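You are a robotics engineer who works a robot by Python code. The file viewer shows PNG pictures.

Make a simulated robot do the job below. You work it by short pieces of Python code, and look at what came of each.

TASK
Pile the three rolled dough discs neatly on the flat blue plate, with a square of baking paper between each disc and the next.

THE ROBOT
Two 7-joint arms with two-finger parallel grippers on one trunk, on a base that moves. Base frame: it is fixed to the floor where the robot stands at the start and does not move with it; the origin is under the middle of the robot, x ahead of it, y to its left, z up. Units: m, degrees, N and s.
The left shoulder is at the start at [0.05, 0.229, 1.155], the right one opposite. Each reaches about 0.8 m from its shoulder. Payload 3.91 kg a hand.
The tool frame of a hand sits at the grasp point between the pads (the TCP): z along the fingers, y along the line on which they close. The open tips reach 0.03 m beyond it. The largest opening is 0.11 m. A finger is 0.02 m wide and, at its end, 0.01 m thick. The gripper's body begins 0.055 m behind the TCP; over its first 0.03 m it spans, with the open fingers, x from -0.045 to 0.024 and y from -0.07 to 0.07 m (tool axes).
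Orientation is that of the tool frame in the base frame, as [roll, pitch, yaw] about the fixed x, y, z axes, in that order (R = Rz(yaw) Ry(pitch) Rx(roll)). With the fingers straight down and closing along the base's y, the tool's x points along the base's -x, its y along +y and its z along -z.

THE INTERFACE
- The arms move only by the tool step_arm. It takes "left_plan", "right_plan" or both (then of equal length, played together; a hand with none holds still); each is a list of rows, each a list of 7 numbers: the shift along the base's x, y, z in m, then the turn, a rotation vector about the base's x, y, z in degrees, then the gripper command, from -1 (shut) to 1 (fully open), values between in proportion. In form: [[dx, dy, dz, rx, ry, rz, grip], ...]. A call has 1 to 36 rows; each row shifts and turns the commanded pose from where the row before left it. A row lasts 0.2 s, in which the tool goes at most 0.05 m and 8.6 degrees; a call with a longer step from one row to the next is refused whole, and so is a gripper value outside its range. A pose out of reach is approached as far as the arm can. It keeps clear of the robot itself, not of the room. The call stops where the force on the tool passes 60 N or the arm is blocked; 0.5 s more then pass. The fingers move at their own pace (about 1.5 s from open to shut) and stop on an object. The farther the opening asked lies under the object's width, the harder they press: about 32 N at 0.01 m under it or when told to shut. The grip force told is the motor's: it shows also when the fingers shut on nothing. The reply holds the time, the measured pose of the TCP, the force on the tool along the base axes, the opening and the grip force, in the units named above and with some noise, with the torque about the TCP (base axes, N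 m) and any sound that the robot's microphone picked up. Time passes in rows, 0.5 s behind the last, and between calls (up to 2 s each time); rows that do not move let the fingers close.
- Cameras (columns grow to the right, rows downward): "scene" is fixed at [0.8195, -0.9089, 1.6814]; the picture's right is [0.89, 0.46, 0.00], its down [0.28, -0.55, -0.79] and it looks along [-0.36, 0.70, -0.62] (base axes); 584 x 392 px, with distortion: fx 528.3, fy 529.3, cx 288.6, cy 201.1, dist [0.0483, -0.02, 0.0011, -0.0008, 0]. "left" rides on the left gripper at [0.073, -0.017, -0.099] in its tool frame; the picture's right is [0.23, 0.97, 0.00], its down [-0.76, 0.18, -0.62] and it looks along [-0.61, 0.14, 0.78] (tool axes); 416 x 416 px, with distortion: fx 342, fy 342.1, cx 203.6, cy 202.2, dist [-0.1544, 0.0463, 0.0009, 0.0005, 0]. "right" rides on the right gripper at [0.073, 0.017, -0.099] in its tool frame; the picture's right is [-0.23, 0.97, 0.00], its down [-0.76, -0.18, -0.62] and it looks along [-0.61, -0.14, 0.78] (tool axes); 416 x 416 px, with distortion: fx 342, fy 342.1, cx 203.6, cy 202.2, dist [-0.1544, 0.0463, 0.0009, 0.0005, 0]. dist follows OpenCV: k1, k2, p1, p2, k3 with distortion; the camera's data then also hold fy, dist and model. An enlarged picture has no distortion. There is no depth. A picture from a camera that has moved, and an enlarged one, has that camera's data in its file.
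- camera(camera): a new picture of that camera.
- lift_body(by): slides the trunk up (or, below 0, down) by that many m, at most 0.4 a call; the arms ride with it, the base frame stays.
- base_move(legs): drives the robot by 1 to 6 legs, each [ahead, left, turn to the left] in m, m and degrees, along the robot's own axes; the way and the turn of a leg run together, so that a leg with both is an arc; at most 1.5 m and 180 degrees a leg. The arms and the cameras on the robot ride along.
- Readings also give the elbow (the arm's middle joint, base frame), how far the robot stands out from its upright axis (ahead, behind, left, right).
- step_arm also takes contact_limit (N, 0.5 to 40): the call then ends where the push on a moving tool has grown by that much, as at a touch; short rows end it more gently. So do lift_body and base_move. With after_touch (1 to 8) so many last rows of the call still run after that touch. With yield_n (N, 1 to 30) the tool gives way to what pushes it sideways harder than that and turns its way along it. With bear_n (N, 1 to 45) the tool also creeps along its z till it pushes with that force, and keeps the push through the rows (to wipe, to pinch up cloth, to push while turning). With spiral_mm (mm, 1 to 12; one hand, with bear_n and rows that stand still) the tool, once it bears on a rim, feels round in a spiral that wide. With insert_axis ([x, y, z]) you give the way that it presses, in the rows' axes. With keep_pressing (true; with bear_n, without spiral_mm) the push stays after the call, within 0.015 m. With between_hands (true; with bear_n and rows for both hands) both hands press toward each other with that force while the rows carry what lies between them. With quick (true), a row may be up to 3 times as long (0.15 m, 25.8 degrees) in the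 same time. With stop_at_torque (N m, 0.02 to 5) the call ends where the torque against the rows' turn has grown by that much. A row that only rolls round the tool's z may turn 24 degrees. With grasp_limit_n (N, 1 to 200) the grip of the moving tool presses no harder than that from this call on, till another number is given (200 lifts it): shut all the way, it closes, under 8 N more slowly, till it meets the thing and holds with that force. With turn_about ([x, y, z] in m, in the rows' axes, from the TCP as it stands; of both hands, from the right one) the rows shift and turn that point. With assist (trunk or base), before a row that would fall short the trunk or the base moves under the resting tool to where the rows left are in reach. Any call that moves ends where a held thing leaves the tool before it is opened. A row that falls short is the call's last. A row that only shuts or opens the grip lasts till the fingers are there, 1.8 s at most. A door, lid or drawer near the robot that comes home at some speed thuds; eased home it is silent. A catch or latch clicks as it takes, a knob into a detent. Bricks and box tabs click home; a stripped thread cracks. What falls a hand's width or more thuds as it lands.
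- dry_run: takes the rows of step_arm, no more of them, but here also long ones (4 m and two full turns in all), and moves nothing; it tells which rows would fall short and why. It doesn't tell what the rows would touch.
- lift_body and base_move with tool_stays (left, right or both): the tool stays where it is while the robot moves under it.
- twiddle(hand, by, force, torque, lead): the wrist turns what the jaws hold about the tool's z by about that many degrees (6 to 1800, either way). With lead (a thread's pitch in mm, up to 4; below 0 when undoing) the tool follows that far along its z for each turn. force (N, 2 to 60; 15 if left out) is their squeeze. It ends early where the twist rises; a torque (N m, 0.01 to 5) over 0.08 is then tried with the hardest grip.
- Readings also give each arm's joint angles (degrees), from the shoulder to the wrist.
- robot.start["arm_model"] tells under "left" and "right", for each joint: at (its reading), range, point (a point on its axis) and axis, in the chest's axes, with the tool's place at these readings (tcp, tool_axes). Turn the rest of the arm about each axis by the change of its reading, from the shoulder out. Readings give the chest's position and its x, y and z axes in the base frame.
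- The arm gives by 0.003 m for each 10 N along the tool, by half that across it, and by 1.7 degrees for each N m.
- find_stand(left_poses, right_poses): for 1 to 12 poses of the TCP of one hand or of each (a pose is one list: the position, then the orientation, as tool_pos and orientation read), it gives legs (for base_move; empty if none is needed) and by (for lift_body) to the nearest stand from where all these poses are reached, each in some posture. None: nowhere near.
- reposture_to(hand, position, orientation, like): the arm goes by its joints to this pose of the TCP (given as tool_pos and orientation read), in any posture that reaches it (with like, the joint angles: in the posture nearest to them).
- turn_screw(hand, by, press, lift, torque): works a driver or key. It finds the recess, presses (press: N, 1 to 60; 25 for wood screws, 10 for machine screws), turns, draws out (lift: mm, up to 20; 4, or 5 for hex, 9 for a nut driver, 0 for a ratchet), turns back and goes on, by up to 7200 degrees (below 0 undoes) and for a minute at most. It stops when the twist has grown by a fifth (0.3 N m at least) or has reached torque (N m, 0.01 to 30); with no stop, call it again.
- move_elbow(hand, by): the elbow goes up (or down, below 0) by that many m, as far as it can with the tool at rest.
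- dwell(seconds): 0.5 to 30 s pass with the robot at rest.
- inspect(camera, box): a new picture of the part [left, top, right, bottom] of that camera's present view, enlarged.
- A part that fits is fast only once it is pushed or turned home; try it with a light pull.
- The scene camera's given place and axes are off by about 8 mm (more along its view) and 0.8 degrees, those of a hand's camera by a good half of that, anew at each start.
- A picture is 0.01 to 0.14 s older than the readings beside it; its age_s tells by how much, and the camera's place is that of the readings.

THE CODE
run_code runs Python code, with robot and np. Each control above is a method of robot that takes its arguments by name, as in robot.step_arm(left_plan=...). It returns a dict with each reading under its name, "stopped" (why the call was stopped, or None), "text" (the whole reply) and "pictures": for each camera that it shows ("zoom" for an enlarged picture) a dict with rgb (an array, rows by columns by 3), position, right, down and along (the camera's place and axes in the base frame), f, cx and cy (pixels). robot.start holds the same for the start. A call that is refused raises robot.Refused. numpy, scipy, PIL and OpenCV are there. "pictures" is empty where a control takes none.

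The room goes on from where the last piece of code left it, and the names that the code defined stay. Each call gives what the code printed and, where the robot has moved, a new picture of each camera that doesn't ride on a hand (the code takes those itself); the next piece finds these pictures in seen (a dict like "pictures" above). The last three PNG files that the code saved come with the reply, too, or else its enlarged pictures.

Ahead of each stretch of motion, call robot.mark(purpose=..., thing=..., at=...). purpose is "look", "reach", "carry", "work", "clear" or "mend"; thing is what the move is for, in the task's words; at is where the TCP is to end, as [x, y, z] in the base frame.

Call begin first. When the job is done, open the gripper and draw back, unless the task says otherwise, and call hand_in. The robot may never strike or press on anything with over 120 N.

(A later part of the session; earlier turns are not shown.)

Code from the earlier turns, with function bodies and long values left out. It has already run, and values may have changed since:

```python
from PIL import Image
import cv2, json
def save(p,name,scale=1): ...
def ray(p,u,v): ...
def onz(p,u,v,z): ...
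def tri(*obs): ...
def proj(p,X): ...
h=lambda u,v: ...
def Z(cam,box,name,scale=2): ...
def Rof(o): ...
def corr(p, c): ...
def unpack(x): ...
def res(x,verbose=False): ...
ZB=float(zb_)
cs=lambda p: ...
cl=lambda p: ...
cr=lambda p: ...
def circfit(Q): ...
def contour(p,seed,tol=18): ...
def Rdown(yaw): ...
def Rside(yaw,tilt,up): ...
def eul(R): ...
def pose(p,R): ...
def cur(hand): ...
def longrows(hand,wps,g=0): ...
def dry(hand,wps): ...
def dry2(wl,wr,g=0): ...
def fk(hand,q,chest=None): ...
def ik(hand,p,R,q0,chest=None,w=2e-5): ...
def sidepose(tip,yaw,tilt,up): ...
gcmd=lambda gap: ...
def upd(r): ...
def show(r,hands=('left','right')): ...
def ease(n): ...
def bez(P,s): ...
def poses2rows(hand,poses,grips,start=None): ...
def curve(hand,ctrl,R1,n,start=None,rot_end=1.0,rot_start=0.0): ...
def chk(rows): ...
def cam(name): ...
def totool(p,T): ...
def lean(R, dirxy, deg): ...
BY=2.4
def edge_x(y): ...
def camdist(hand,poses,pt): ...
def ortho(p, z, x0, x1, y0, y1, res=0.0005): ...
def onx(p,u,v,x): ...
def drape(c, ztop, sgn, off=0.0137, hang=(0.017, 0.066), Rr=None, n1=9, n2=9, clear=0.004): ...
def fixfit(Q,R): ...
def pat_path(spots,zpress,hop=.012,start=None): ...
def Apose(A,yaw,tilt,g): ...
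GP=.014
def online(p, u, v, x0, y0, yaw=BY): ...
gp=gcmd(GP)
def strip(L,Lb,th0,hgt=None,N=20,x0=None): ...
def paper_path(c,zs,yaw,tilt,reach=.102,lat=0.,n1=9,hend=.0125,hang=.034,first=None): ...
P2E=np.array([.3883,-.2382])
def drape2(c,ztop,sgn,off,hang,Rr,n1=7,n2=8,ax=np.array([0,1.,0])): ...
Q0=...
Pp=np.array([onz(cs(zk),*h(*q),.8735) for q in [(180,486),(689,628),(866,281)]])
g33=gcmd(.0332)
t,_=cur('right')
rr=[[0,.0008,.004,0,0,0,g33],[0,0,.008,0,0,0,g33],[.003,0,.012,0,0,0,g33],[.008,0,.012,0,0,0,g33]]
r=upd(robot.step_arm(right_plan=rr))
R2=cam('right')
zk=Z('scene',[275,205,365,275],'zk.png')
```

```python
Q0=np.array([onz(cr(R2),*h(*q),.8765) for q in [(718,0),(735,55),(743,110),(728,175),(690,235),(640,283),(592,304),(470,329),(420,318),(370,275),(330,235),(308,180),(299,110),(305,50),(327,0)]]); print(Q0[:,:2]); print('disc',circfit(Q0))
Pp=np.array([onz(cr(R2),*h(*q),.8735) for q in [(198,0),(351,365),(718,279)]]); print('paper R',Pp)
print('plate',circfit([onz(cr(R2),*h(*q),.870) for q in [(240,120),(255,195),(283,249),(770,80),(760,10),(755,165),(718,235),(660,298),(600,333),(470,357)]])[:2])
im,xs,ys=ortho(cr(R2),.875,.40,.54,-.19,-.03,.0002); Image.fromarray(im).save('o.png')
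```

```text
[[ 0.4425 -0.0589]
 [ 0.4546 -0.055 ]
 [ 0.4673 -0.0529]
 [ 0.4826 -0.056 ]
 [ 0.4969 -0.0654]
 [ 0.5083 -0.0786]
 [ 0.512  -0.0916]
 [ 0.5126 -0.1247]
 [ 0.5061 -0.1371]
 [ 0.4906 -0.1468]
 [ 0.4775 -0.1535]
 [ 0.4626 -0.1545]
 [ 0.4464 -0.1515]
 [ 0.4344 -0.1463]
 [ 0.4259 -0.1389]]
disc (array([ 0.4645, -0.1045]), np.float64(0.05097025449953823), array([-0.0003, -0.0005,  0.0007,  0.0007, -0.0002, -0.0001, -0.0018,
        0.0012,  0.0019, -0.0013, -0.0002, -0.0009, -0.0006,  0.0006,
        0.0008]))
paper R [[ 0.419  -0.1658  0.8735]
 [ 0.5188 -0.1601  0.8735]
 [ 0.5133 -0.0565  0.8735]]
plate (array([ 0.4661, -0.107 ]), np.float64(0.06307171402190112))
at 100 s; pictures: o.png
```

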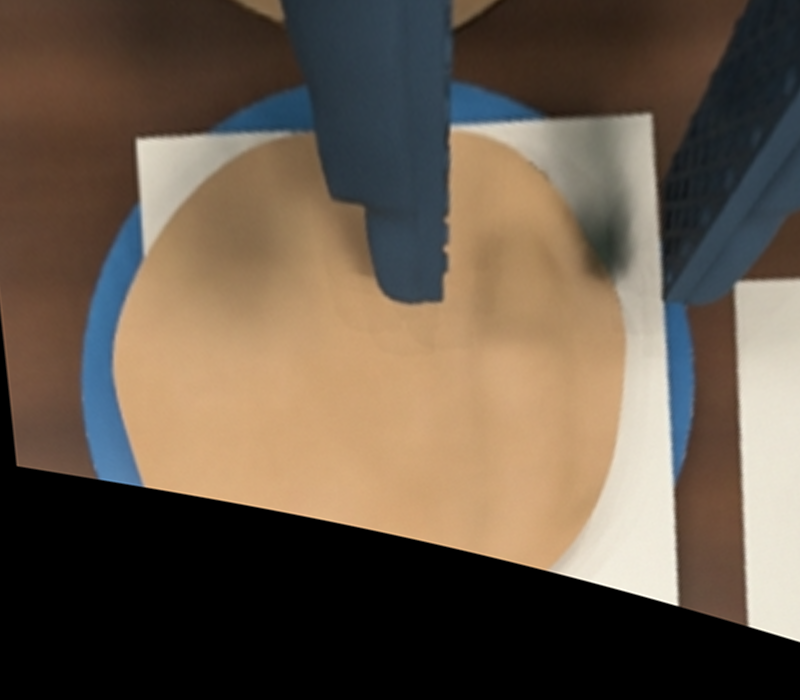

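```python
zref=Z('left',[130,70,290,230],'zref.png')
Zt=totool(cl(zref),cur('left'))
def atpose(Zt,t,R):
    q=dict(Zt); q['position']=t+R@Zt['position']
    for k in('right','down','along'): q[k]=R@Zt[k]
    return q
for nm,t,o,foot,edge in (('blocked',[.3485,.0159,.8719],[104.9,0,92],[(298,0),(235,335)],[(345,250),(305,410)]),('passed',[.3593,.0163,.875],[104.9,-.1,92],[(235,0),(178,328)],None)):
    t=np.array(t); R=Rof(o); q=atpose(Zt,t,R); A=t+R@[0,-.007,.03]
    print(nm,[round(A[2]-online(q,*h(*f),.3925,.0168)[2],4) for f in foot])
t,_=cur('left')
robot.mark(purpose='reach',thing='square of baking paper',at=[float(v) for v in t+[-.03,-.10,0]])
r=upd(robot.base_move(legs=[[-.03,-.10,0]])); show(r); print(r['robot x, y, heading'],r['chest position'])
for tilt in (3,5,8,12):
    print(tilt,dry('left',[Apose([P2E[0]-.012,P2E[1],.860],BY,tilt,GP),Apose([P2E[0]+.012,P2E[1],.860],BY,tilt,GP)])[:120])
print(dry('right',[([.56,-.10,.93],Rdown(-90)),([.566,-.1017,.893],Rdown(-90)),([.55,-.10,.99],Rdown(-90)),([.505,-.105,.985],Rdown(-90)),([.435,-.105,.905],Rdown(-90))]))
```

```text
blocked [np.float64(0.0087), np.float64(0.0084)]
passed [np.float64(0.0109), np.float64(0.0109)]
t 101.8 stopped: None
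left pos [0.3195, -0.2175, 0.8997] ori [114.8, -0.1, 92.6] F [0.7, 0.2, -0.3] M [0.02, 0.02, -0.01] gap 0.0138 gf 0.1 q [84.4, -22.8, -120.7, 101.4, 31.4, -110.1, 43.9]
right pos [0.447, -0.2341, 0.9372] ori [179.8, 0.1, 180.0] F [0.9, -0.5, 0.1] M [-0.01, 0.05, -0.01] gap 0.0333 gf 0.1 q [88.4, 35.0, -93.1, 96.6, -91.8, 86.0, -118.3]
[-0.0289, -0.099, -0.1] [-0.0293, -0.0972, 1.156]
3 every row is in reach
5 every row is in reach
8 every row is in reach
12 every row is in reach
every row is in reach
at 102 s; pictures: scene, zref.png
```

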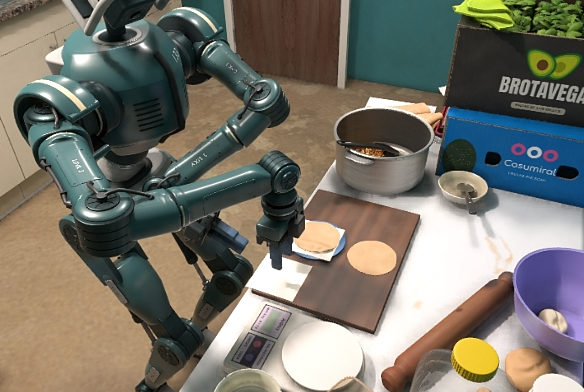

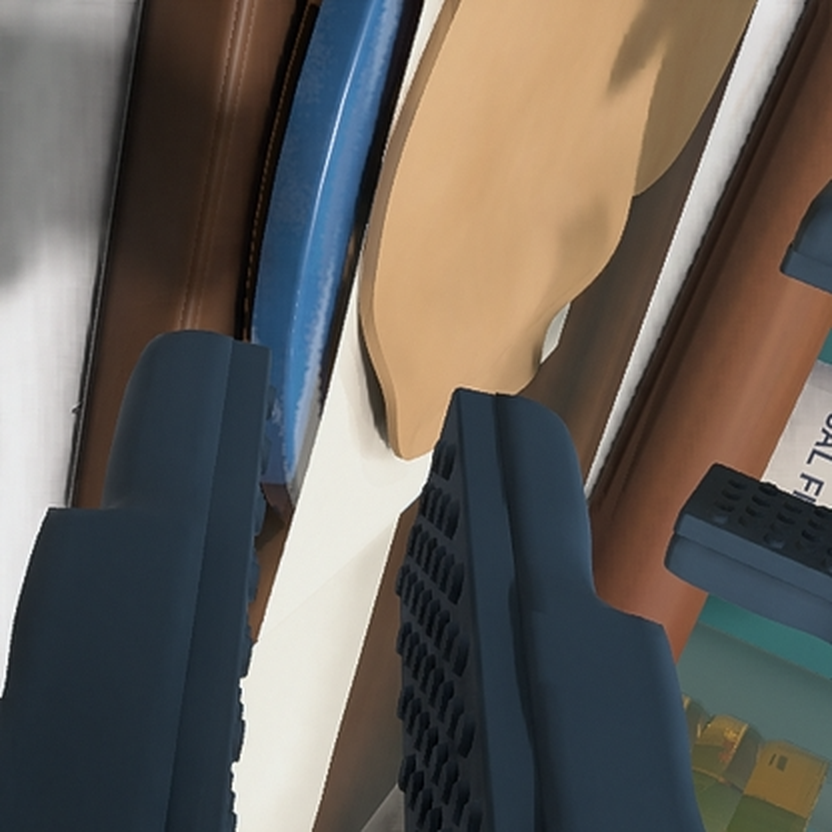

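```python
TP=5; G0=.031; g0=gcmd(G0)
pre=Apose([P2E[0]-.011,P2E[1]-.0005,.8600],BY,TP,GP)
l0,_=cur('left'); r0,_=cur('right'); n=13
pR=np.array([.5685,-.1017,ZB+.03+.024]); RD=Rdown(-90)
P1=curve('left',[[.33,-.237,.875],pre[0]+[-.006,0,0],pre[0]],pre[1],n,rot_end=.9)
P2=curve('right',[[.52,-.20,.955],pR+[0,0,.015],pR],RD,n)
rl=poses2rows('left',P1,[gp]*n)+[[0,0,0,0,0,0,gp]]; rr=poses2rows('right',P2,[g0]*n)+[[0,0,0,0,0,0,g0]]
print(chk(rl),chk(rr))
if chk(rr)[1]>8.5:
    n=15
    P1=curve('left',[[.33,-.237,.875],pre[0]+[-.006,0,0],pre[0]],pre[1],n,rot_end=.9); P2=curve('right',[[.52,-.20,.955],pR+[0,0,.015],pR],RD,n)
    rl=poses2rows('left',P1,[gp]*n)+[[0,0,0,0,0,0,gp]]; rr=poses2rows('right',P2,[g0]*n)+[[0,0,0,0,0,0,g0]]
d=robot.dry_run(left_plan=rl,right_plan=rr)['text']; print(chk(rl),chk(rr),d)
if d.startswith('every'):
    robot.mark(purpose='reach',thing='square of baking paper',at=[float(v) for v in pre[0]+[.022,0,0]])
    r=upd(robot.step_arm(left_plan=rl,right_plan=rr)); show(r); print(pre[0],eul(pre[1]),pR)
    R2=cam('right'); save(R2,'r2.png',2)
    zk=Z('scene',[225,235,330,315],'zk.png'); zl=Z('left',[130,70,290,230],'zl.png')
```

```text
(0.006, 2.17) (0.0226, 8.89)
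(0.0052, 1.88) (0.0195, 7.7) every row is in reach
t 105.3 stopped: None
left pos [0.348, -0.2404, 0.8701] ori [95.2, 0.1, 92.5] F [-0.1, 0.3, 0.2] M [-0.02, -0.01, 0.01] gap 0.0138 gf 0.0 q [63.1, -21.9, -124.1, 82.6, -5.8, -114.5, 29.6]
right pos [0.5668, -0.1013, 0.9174] ori [-179.8, 0.0, 90.1] F [-0.2, 0.6, 0.0] M [0.02, -0.02, 0.0] gap 0.0314 gf 0.2 q [85.6, -4.9, -92.2, 35.6, -91.0, 85.4, -49.5]
[ 0.348  -0.2399  0.8696] [np.float64(95.0), np.float64(0.0), np.float64(92.39999999999999)] [ 0.5685 -0.1017  0.9165]
at 105 s; pictures: scene, r2.png, zk.png, zl.png
```

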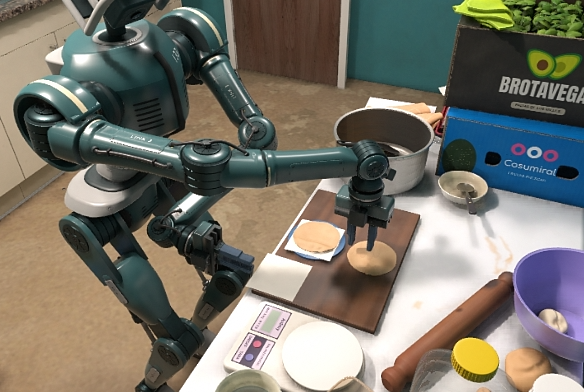

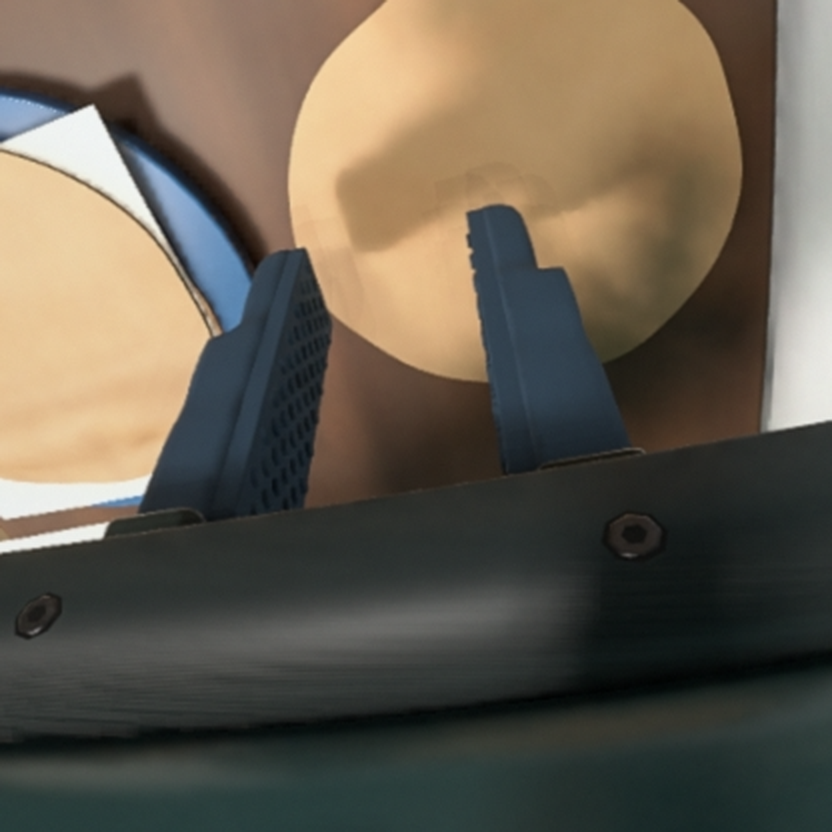

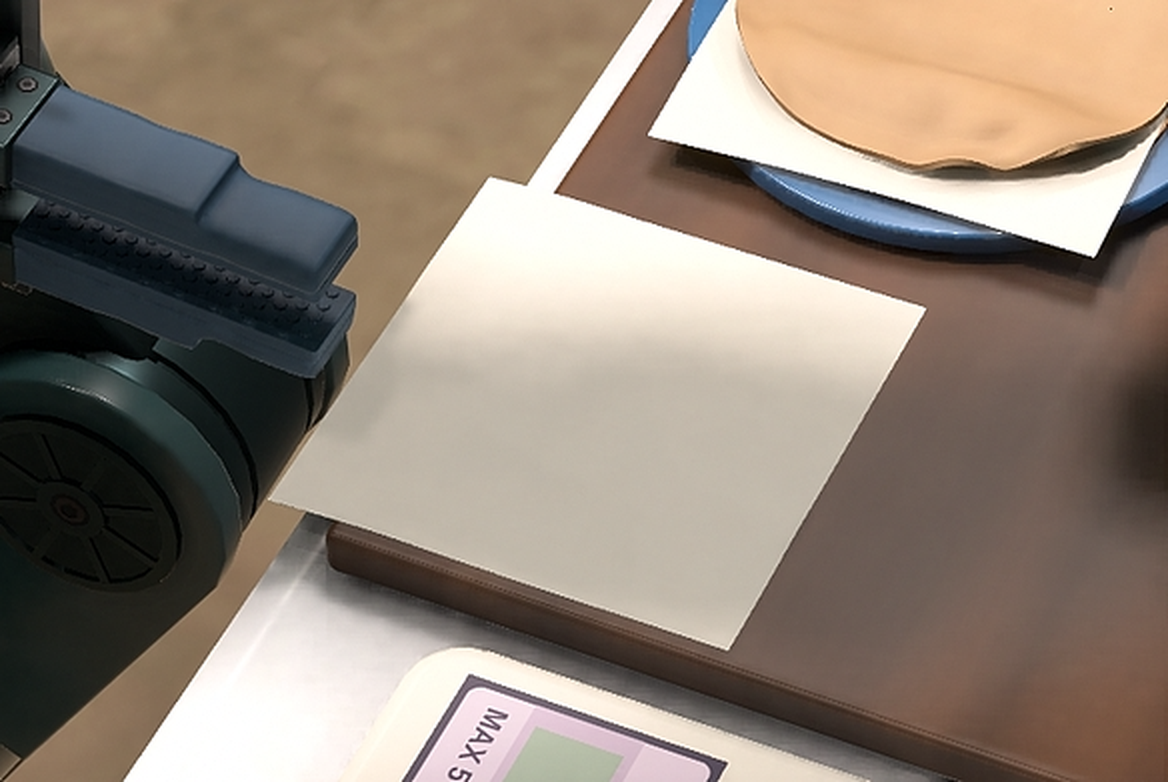

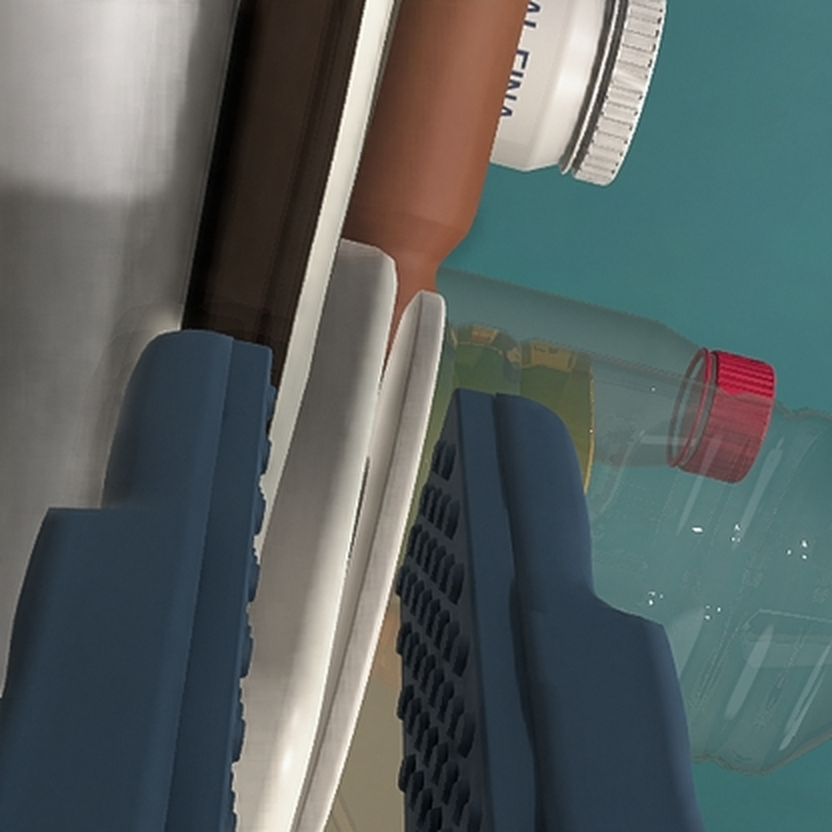

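```python
t,R=cur('left'); A=t+R@[0,-.007,.03]; print('A',A)
Pq=np.array([onz(cs(zk),*h(*q),.862) for q in [(489,177),(268,499),(729,651),(926,309)]]); print(Pq)
ex=(Pq[0]+Pq[1])/2
q=atpose(Zt,t,R)
print('A over table',[round(A[2]-online(q,*h(*f),P2E[0]+.015,P2E[1])[2],4) for f in [(238,0),(210,160),(182,327)]])
print('paper over A',[(round(online(q,*h(*f),P2E[0],P2E[1])[2]-A[2],4),round(online(q,*h(*f),P2E[0],P2E[1])[1],3)) for f in [(367,0),(335,150),(303,280),(275,410)]])
for sx in (1,-1):
    X=t+R@[sx*.01,-.008,.03]; print((proj(cs(zk),X)+.5)*2)
```

```text
A [ 0.3772 -0.2391  0.8604]
[[ 0.3855 -0.1853  0.862 ]
 [ 0.3898 -0.2896  0.862 ]
 [ 0.494  -0.2845  0.862 ]
 [ 0.4897 -0.1802  0.862 ]]
A over table [np.float64(0.0115), np.float64(0.0114), np.float64(0.0112)]
paper over A [(np.float64(-0.0002), np.float64(-0.201)), (np.float64(-0.0001), np.float64(-0.213)), (np.float64(-0.0003), np.float64(-0.225)), (np.float64(-0.0002), np.float64(-0.238))]
[[357.845  300.8878]]
[[315.34   362.2269]]
at 105 s; pictures: none, as the robot has not moved
```

```python
rl=[[.003,.0005,-.0012,0,0,0,gp],[.003,.0005,0,0,0,0,gp]]
r=upd(robot.step_arm(left_plan=rl,contact_limit=3)); show(r,['left'])
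zl=Z('left',[130,70,290,230],'zl.png')
def edges(p):
    g=cv2.cvtColor(p['rgb'],cv2.COLOR_RGB2GRAY).astype(float); out=[]
    for v in (20,60,100,140):
        row=g[v]; dark=np.where(row[40:230]<50)[0]+40; u0=dark.min(); u1=dark.max()
        gr=np.diff(row); a=u0-8+np.argmin(gr[u0-8:u0+3]); b=u1-3+np.argmax(gr[u1-3:u1+12]); out.append((v,a+.5,b+.5))
    return out
t,R=cur('left'); A=t+R@[0,-.007,.03]; q=atpose(Zt,t,R); print('A',A)
for v,a,b in edges(zl): print(v,a,b,round(A[2]-online(q,a,v,P2E[0]+.015,P2E[1])[2],4),round(online(q,b,v,P2E[0],P2E[1])[2]-A[2],4))
```

```text
t 106.0 stopped: None
left pos [0.353, -0.2396, 0.8688] ori [95.2, 0.1, 92.5] F [0.3, 0.0, 0.3] M [-0.01, -0.05, 0.0] gap 0.0138 gf 0.0 q [61.2, -20.3, -121.9, 82.2, -9.6, -113.4, 27.0]
A [ 0.3822 -0.2383  0.8591]
20 118.5 183.5 0.0104 0.0006
60 111.5 175.5 0.0104 0.0008
100 103.5 179.5 0.0105 0.0029
140 96.5 156.5 0.0104 0.0007
at 106 s; pictures: scene, zl.png
```

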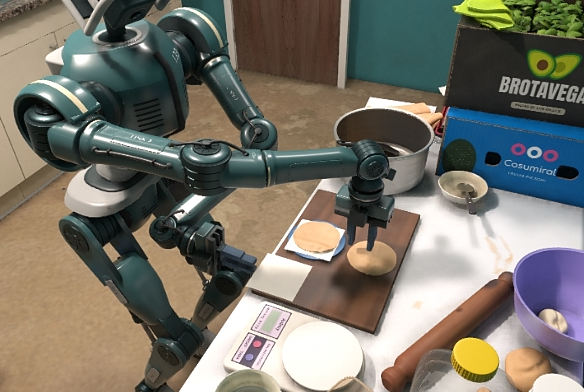

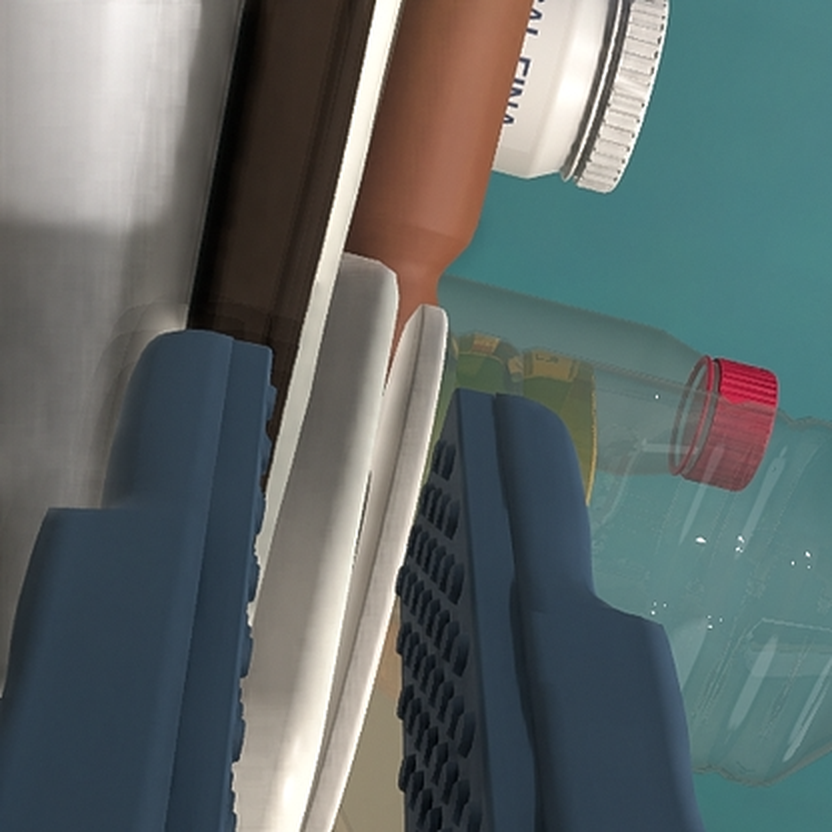

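```python
rl=[[.004,0,-.0002,0,0,0,gp],[.004,0,0,0,0,0,gp],[.004,.0003,0,0,0,0,gp],[.0035,.0003,0,0,0,0,gp]]
r=upd(robot.step_arm(left_plan=rl,contact_limit=3)); show(r,['left'])
t,R=cur('left'); A=t+R@[0,-.007,.03]; print('A',A)
zk=Z('scene',[225,235,330,315],'zk.png'); zl=Z('left',[130,70,290,230],'zl.png')
```

```text
t 107.0 stopped: stopped in row 3 (left hand): the force on the tool changed by as much as was asked; the commanded pose now lies on the row's line, as far along as the tool got
left pos [0.3556, -0.24, 0.8696] ori [95.2, 0.1, 92.5] F [-1.0, -0.3, -0.4] M [0.0, 0.01, 0.03] gap 0.0138 gf 0.0 q [60.5, -19.6, -121.0, 82.2, -11.0, -112.8, 26.0]
A [ 0.3848 -0.2387  0.8599]
at 107 s; pictures: scene, zk.png, zl.png
```

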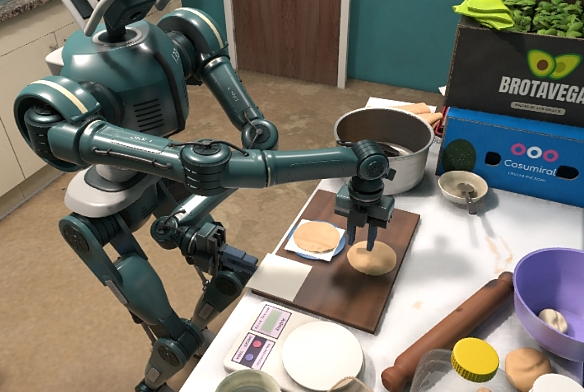

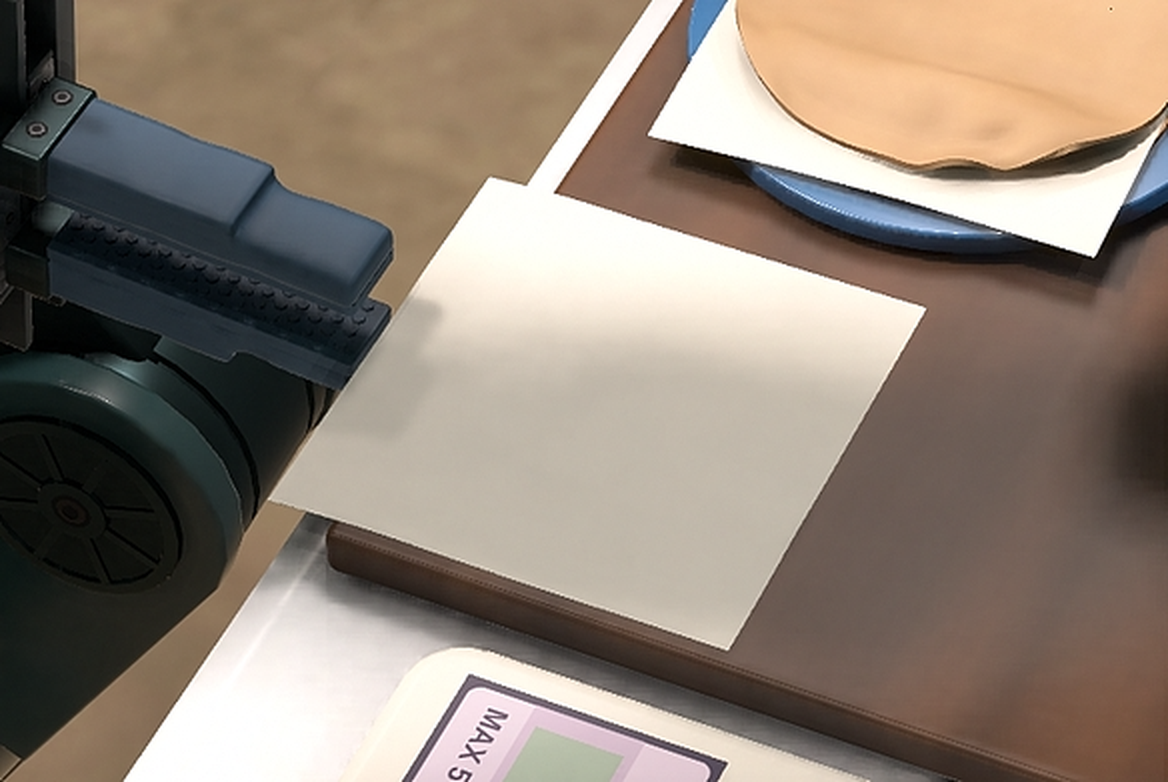

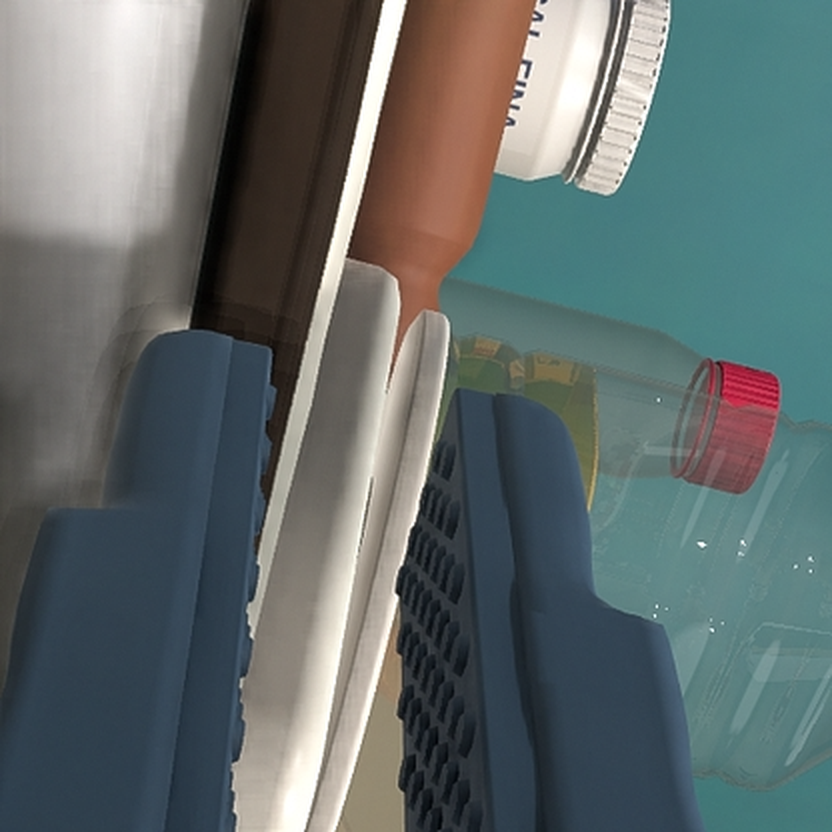

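```python
q=atpose(Zt,t,R)
for v,a,b in edges(zl): print(v,a,b,round(A[2]-online(q,a,v,P2E[0]+.015,P2E[1])[2],4),round(online(q,b,v,P2E[0],P2E[1])[2]-A[2],4))
rl=[[-.0005,0,.0010,0,0,0,gp],[.002,0,0,0,0,0,gp],[.004,0,0,0,0,0,gp],[.004,.0003,0,0,0,0,gp],[.003,.0003,0,0,0,0,gp]]
r=upd(robot.step_arm(left_plan=rl,contact_limit=3)); show(r,['left'])
t,R=cur('left'); A=t+R@[0,-.007,.03]; print('A',A)
zk=Z('scene',[225,235,330,315],'zk.png'); zl=Z('left',[130,70,290,230],'zl.png')
```

```text
20 120.5 199.5 0.0099 0.003
60 112.5 178.5 0.01 0.0013
100 105.5 169.5 0.0099 0.0014
140 98.5 160.5 0.0098 0.0014
t 108.4 stopped: stopped in row 4 (left hand): the force on the tool changed by as much as was asked; the commanded pose now lies on the row's line, as far along as the tool got
left pos [0.3601, -0.2402, 0.8688] ori [95.1, 0.1, 92.5] F [-0.7, -0.1, 1.2] M [0.01, -0.01, 0.01] gap 0.0138 gf 0.1 q [58.5, -18.2, -118.4, 81.9, -14.9, -111.7, 23.1]
A [ 0.3893 -0.2389  0.8592]
at 108 s; pictures: scene, zk.png, zl.png
```

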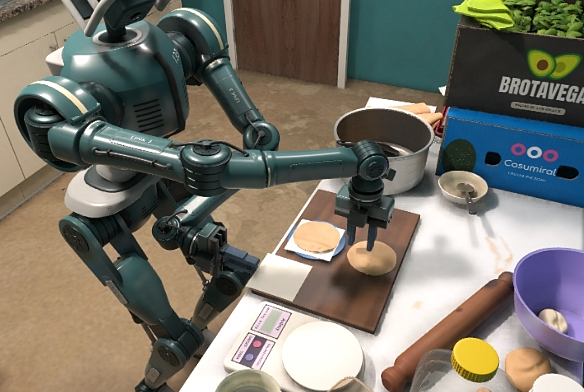

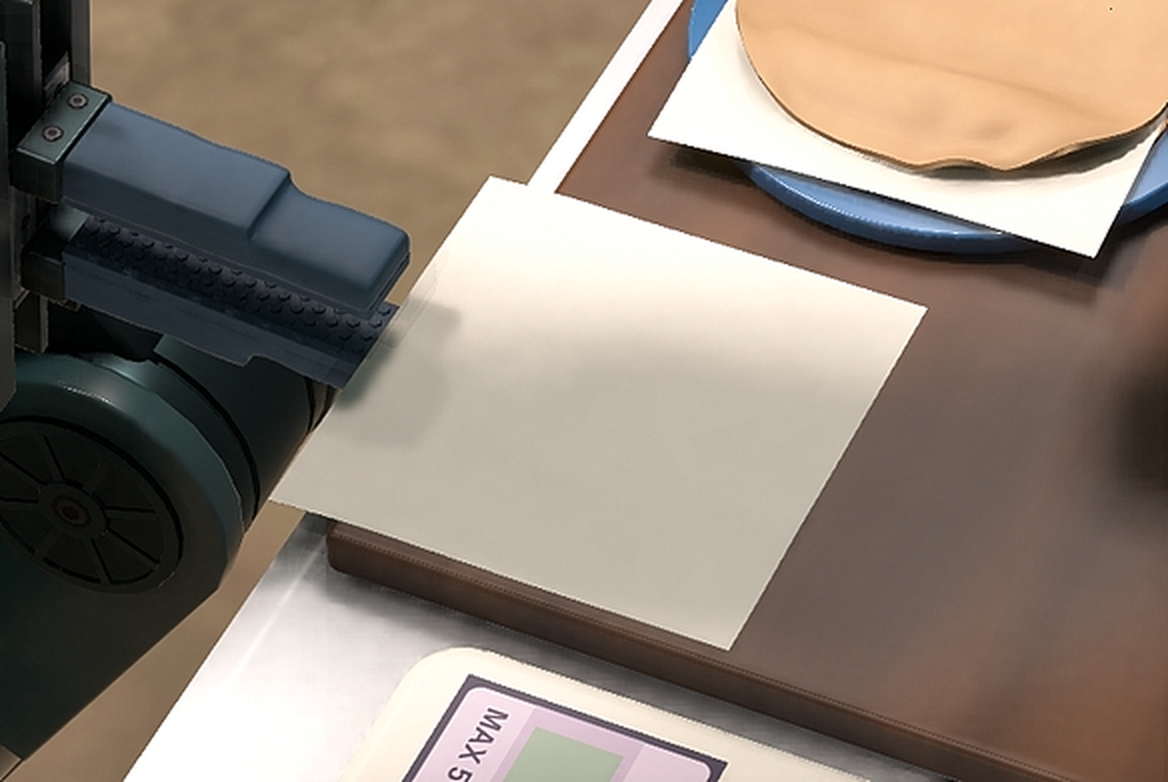

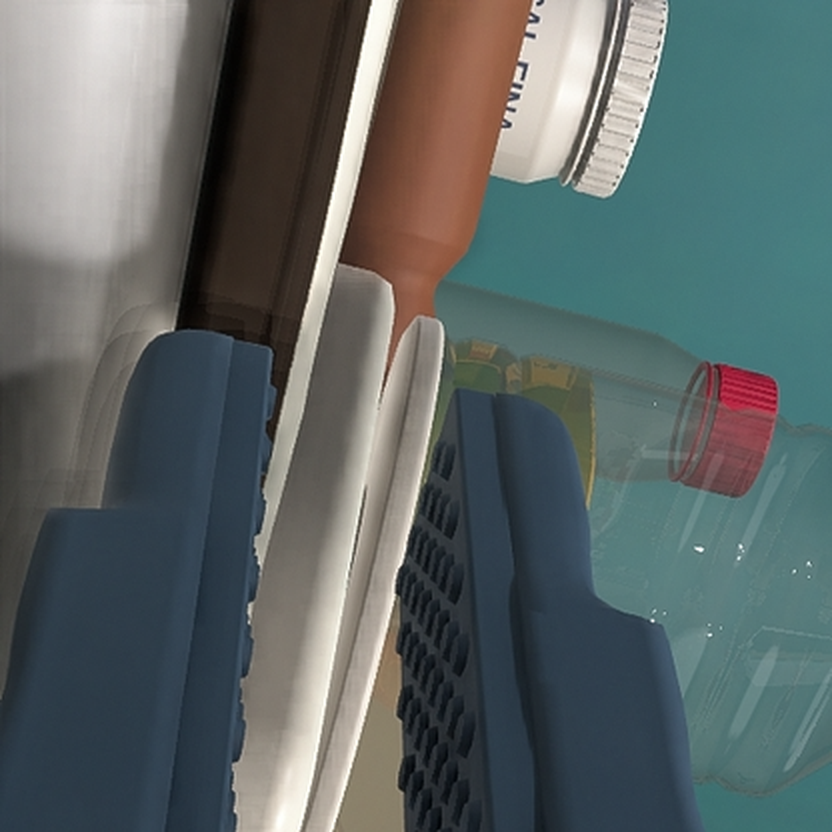

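```python
rl=[[.003,0,.0004,0,0,0,gp],[.003,.0003,0,0,0,0,gp],[.0025,.0003,0,0,0,0,gp]]
r=upd(robot.step_arm(left_plan=rl,contact_limit=7)); show(r,['left'])
t,R=cur('left'); A=t+R@[0,-.007,.03]; print('A',A)
zk=Z('scene',[225,235,330,315],'zk.png')
```

```text
t 109.5 stopped: None
left pos [0.3688, -0.2403, 0.8695] ori [95.2, 0.1, 92.5] F [0.3, 0.7, 0.1] M [0.03, -0.03, 0.01] gap 0.0138 gf 0.0 q [55.8, -16.3, -114.6, 81.3, -20.1, -109.4, 19.3]
A [ 0.398  -0.239   0.8598]
at 109 s; pictures: scene, zk.png
```

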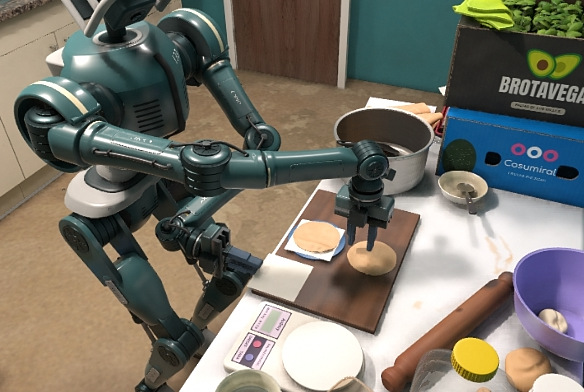

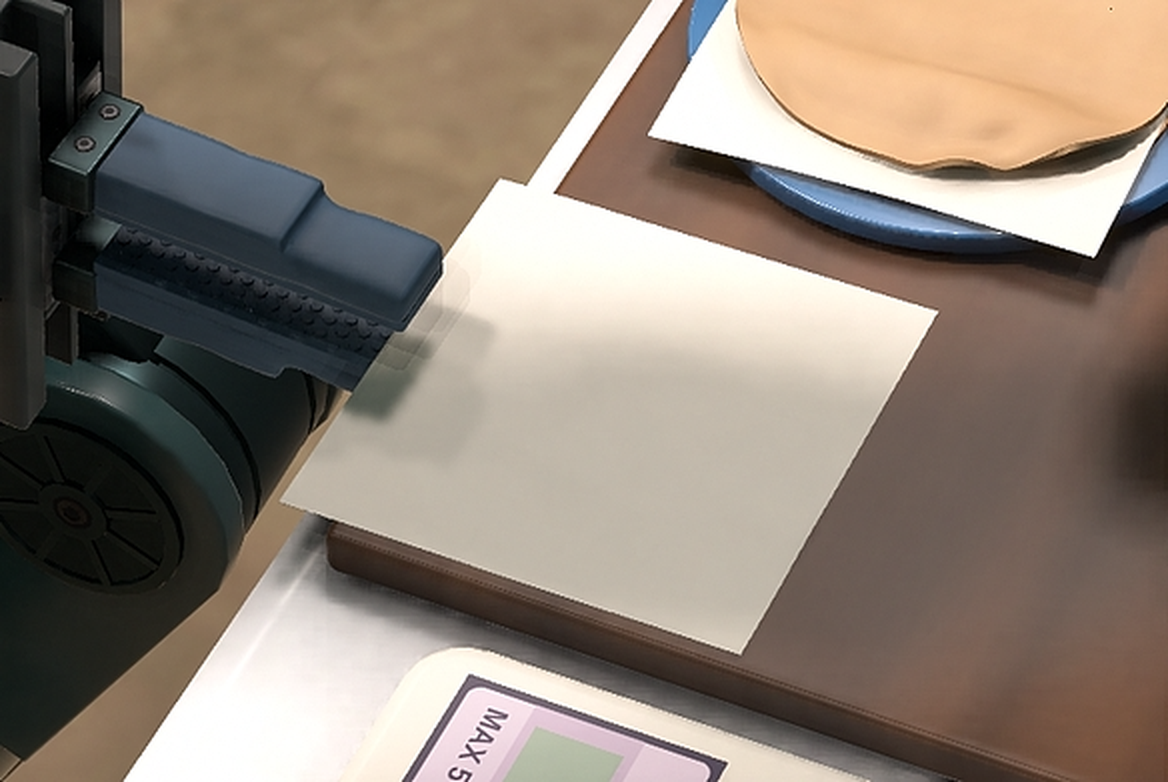

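```python
l0,R0_=cur('left'); tgt=sidepose([.44,-.228,.968],BY,14,1)
n=11
P1=curve('left',[l0+[-.002,0,.05],tgt[0]+[-.01,-.005,-.005],tgt[0]],tgt[1],n)
rl=[[0,0,0,0,0,0,-1]]+poses2rows('left',P1,[-1]*n)+[[0,0,0,0,0,0,-1]]
d=robot.dry_run(left_plan=rl)['text']; print(chk(rl),d)
if d.startswith('every'):
    robot.mark(purpose='carry',thing='square of baking paper',at=[.395,-.107,.90])
    r=upd(robot.step_arm(left_plan=rl)); show(r,['left']); print(tgt[0])
    L2=cam('left'); save(L2,'l2.png',2)
    zk=Z('scene',[255,200,375,300],'zk.png')
```

```text
(0.016, 1.03) every row is in reach
t 112.5 stopped: None
left pos [0.4093, -0.2275, 0.9751] ori [103.8, 0.0, 92.2] F [0.6, -0.2, -0.3] M [-0.03, -0.03, 0.0] gap 0.0011 gf 31.5 q [53.3, -9.7, -87.1, 95.4, -24.3, -104.9, -8.2]
[ 0.4109 -0.2292  0.9753]
at 113 s; pictures: scene, l2.png, zk.png
```

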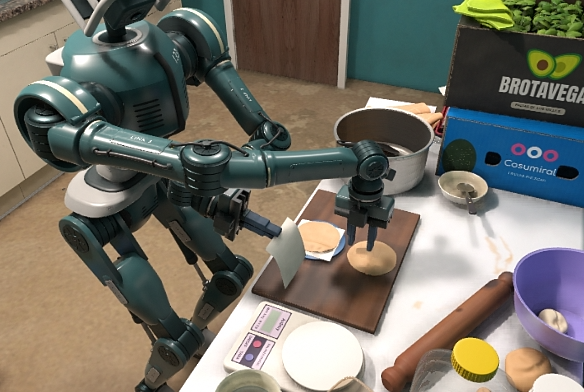

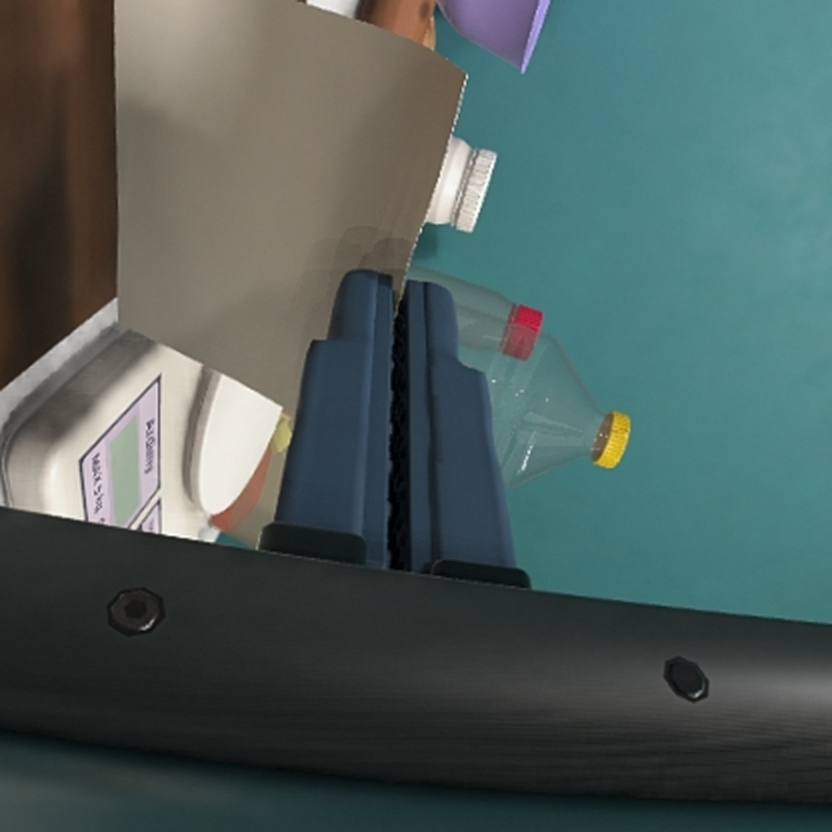

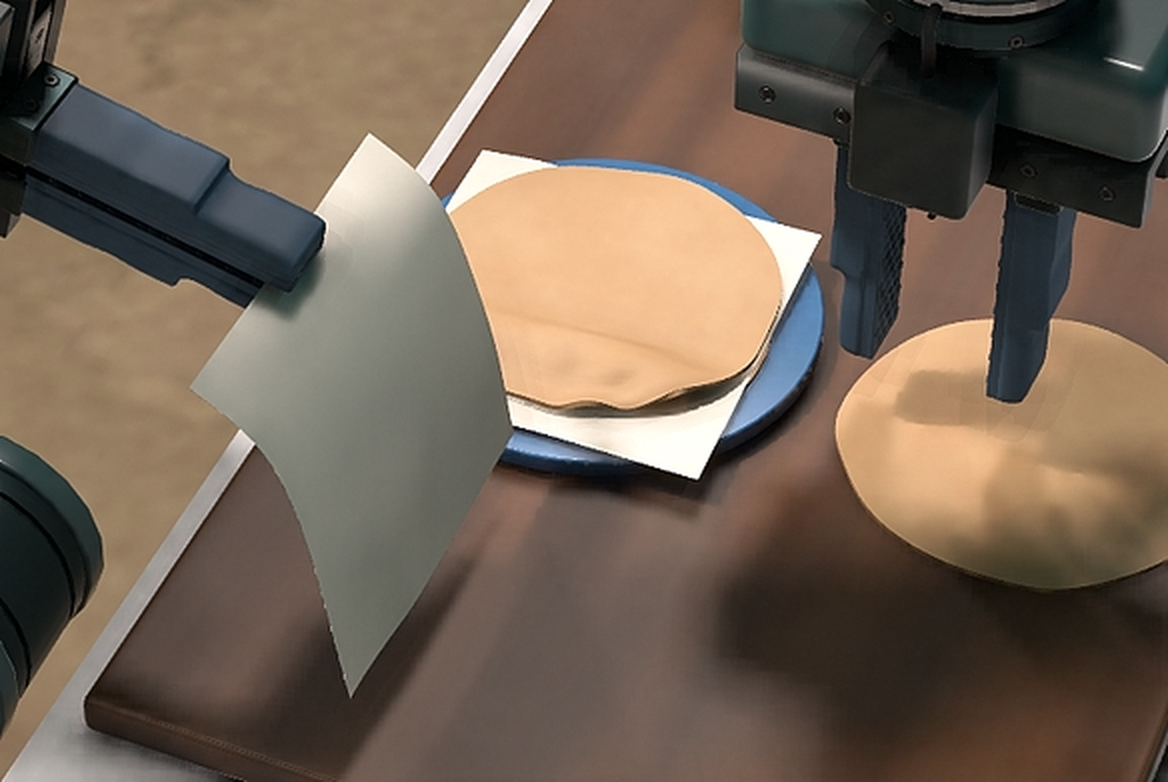

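```python
t,R=cur('left'); tip=t+.03*R[:,2]
X,e=tri((cs(zk),*h(351,697)),(cl(L2),*h(118,324))); print('low right',X-tip,e)
X2,e=tri((cs(zk),*h(370,133)),(cl(L2),*h(468,75))); print('top left',X2-tip,e,'tool',R.T@(X2-tip))
hx,hz=(X-tip)[0]-.0525*np.sin(np.radians(BY)),-(X-tip)[2]; print(hx,hz)
def paper_path2(c,zs,lat,hang,reach,hend,n1=9):
    f=np.array([np.cos(np.radians(BY)),np.sin(np.radians(BY)),0]); l=np.array([-f[1],f[0],0])
    e=np.r_[c,zs]+f*.0525+l*lat; k=reach/.102
    H=[(hang[1]+.012,hang[0]-.002,14),(hang[1]+.001,hang[0]+.002,14),(.078*k,.062*k,15),(.068*k,.073*k,17),(.056*k,.082*k,19),(.044*k,.088*k,21),(.033*k,.093*k,23),(.023*k,.0968*k,24.5),(.016,reach-.003,25),(hend,reach-.0017,25)]
    W=[sidepose(e-f*o+[0,0,hh],BY,tl,1) for hh,o,tl in H]
    l0,_=cur('left')
    return curve('left',[l0+[.01,.03,.01],W[0][0]+[.002,0,.01],W[0][0]],W[0][1],n1)+W[1:]
CP2=np.array([.4665,-.1055])
PP=paper_path2(CP2,.8752,-.002,(hx,hz),.098,.0135)
rl=poses2rows('left',PP,[-1]*len(PP))+[[0,0,0,0,0,0,-1]]
print([ (p+.03*Rr[:,2]).round(3) for p,Rr in PP[6:]])
d=robot.dry_run(left_plan=rl+[[-.04,0,.005,0,0,0,-1]])['text']; print(chk(rl),d)
if d.startswith('every') and .03<hx<.055 and .07<hz<.095:
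    robot.mark(purpose='carry',thing='square of baking paper',at=[float(v) for v in PP[-1][0]])
    r=upd(robot.step_arm(left_plan=rl)); show(r,['left']); print(PP[-1][0])
    L2=cam('left'); save(L2,'l2.png',2); R2=cam('right'); save(R2,'r2.png',2)
    zk=Z('scene',[275,205,365,275],'zk.png')
```

```text
low right [ 0.0363 -0.0504 -0.0872] [0.0003, 0.0003]
top left [-0.0087  0.0535  0.0036] [0.0002, 0.0002] tool [ 0.0538  0.0019 -0.0073]
0.03406162081829278 0.08719082353486196
[array([ 0.485, -0.114,  0.978]), array([ 0.487, -0.108,  0.976]), array([ 0.487, -0.107,  0.974]), array([ 0.483, -0.107,  0.963]), array([ 0.46 , -0.108,  0.95 ]), array([ 0.449, -0.108,  0.941]), array([ 0.44 , -0.109,  0.929]), array([ 0.435, -0.109,  0.917]), array([ 0.43 , -0.109,  0.907]), array([ 0.426, -0.109,  0.897]), array([ 0.424, -0.109,  0.891]), array([ 0.423, -0.109,  0.889])]
(0.0266, 2.0) every row is in reach
t 116.6 stopped: None
left pos [0.3954, -0.1117, 0.9031] ori [115.2, -0.2, 92.4] F [0.1, 0.1, -0.1] M [0.0, 0.01, 0.01] gap 0.0011 gf 31.9 q [45.3, 12.4, -85.9, 114.3, -19.2, -102.3, -6.8]
[ 0.3957 -0.1105  0.9014]
at 117 s; pictures: scene, l2.png, r2.png, zk.png
```

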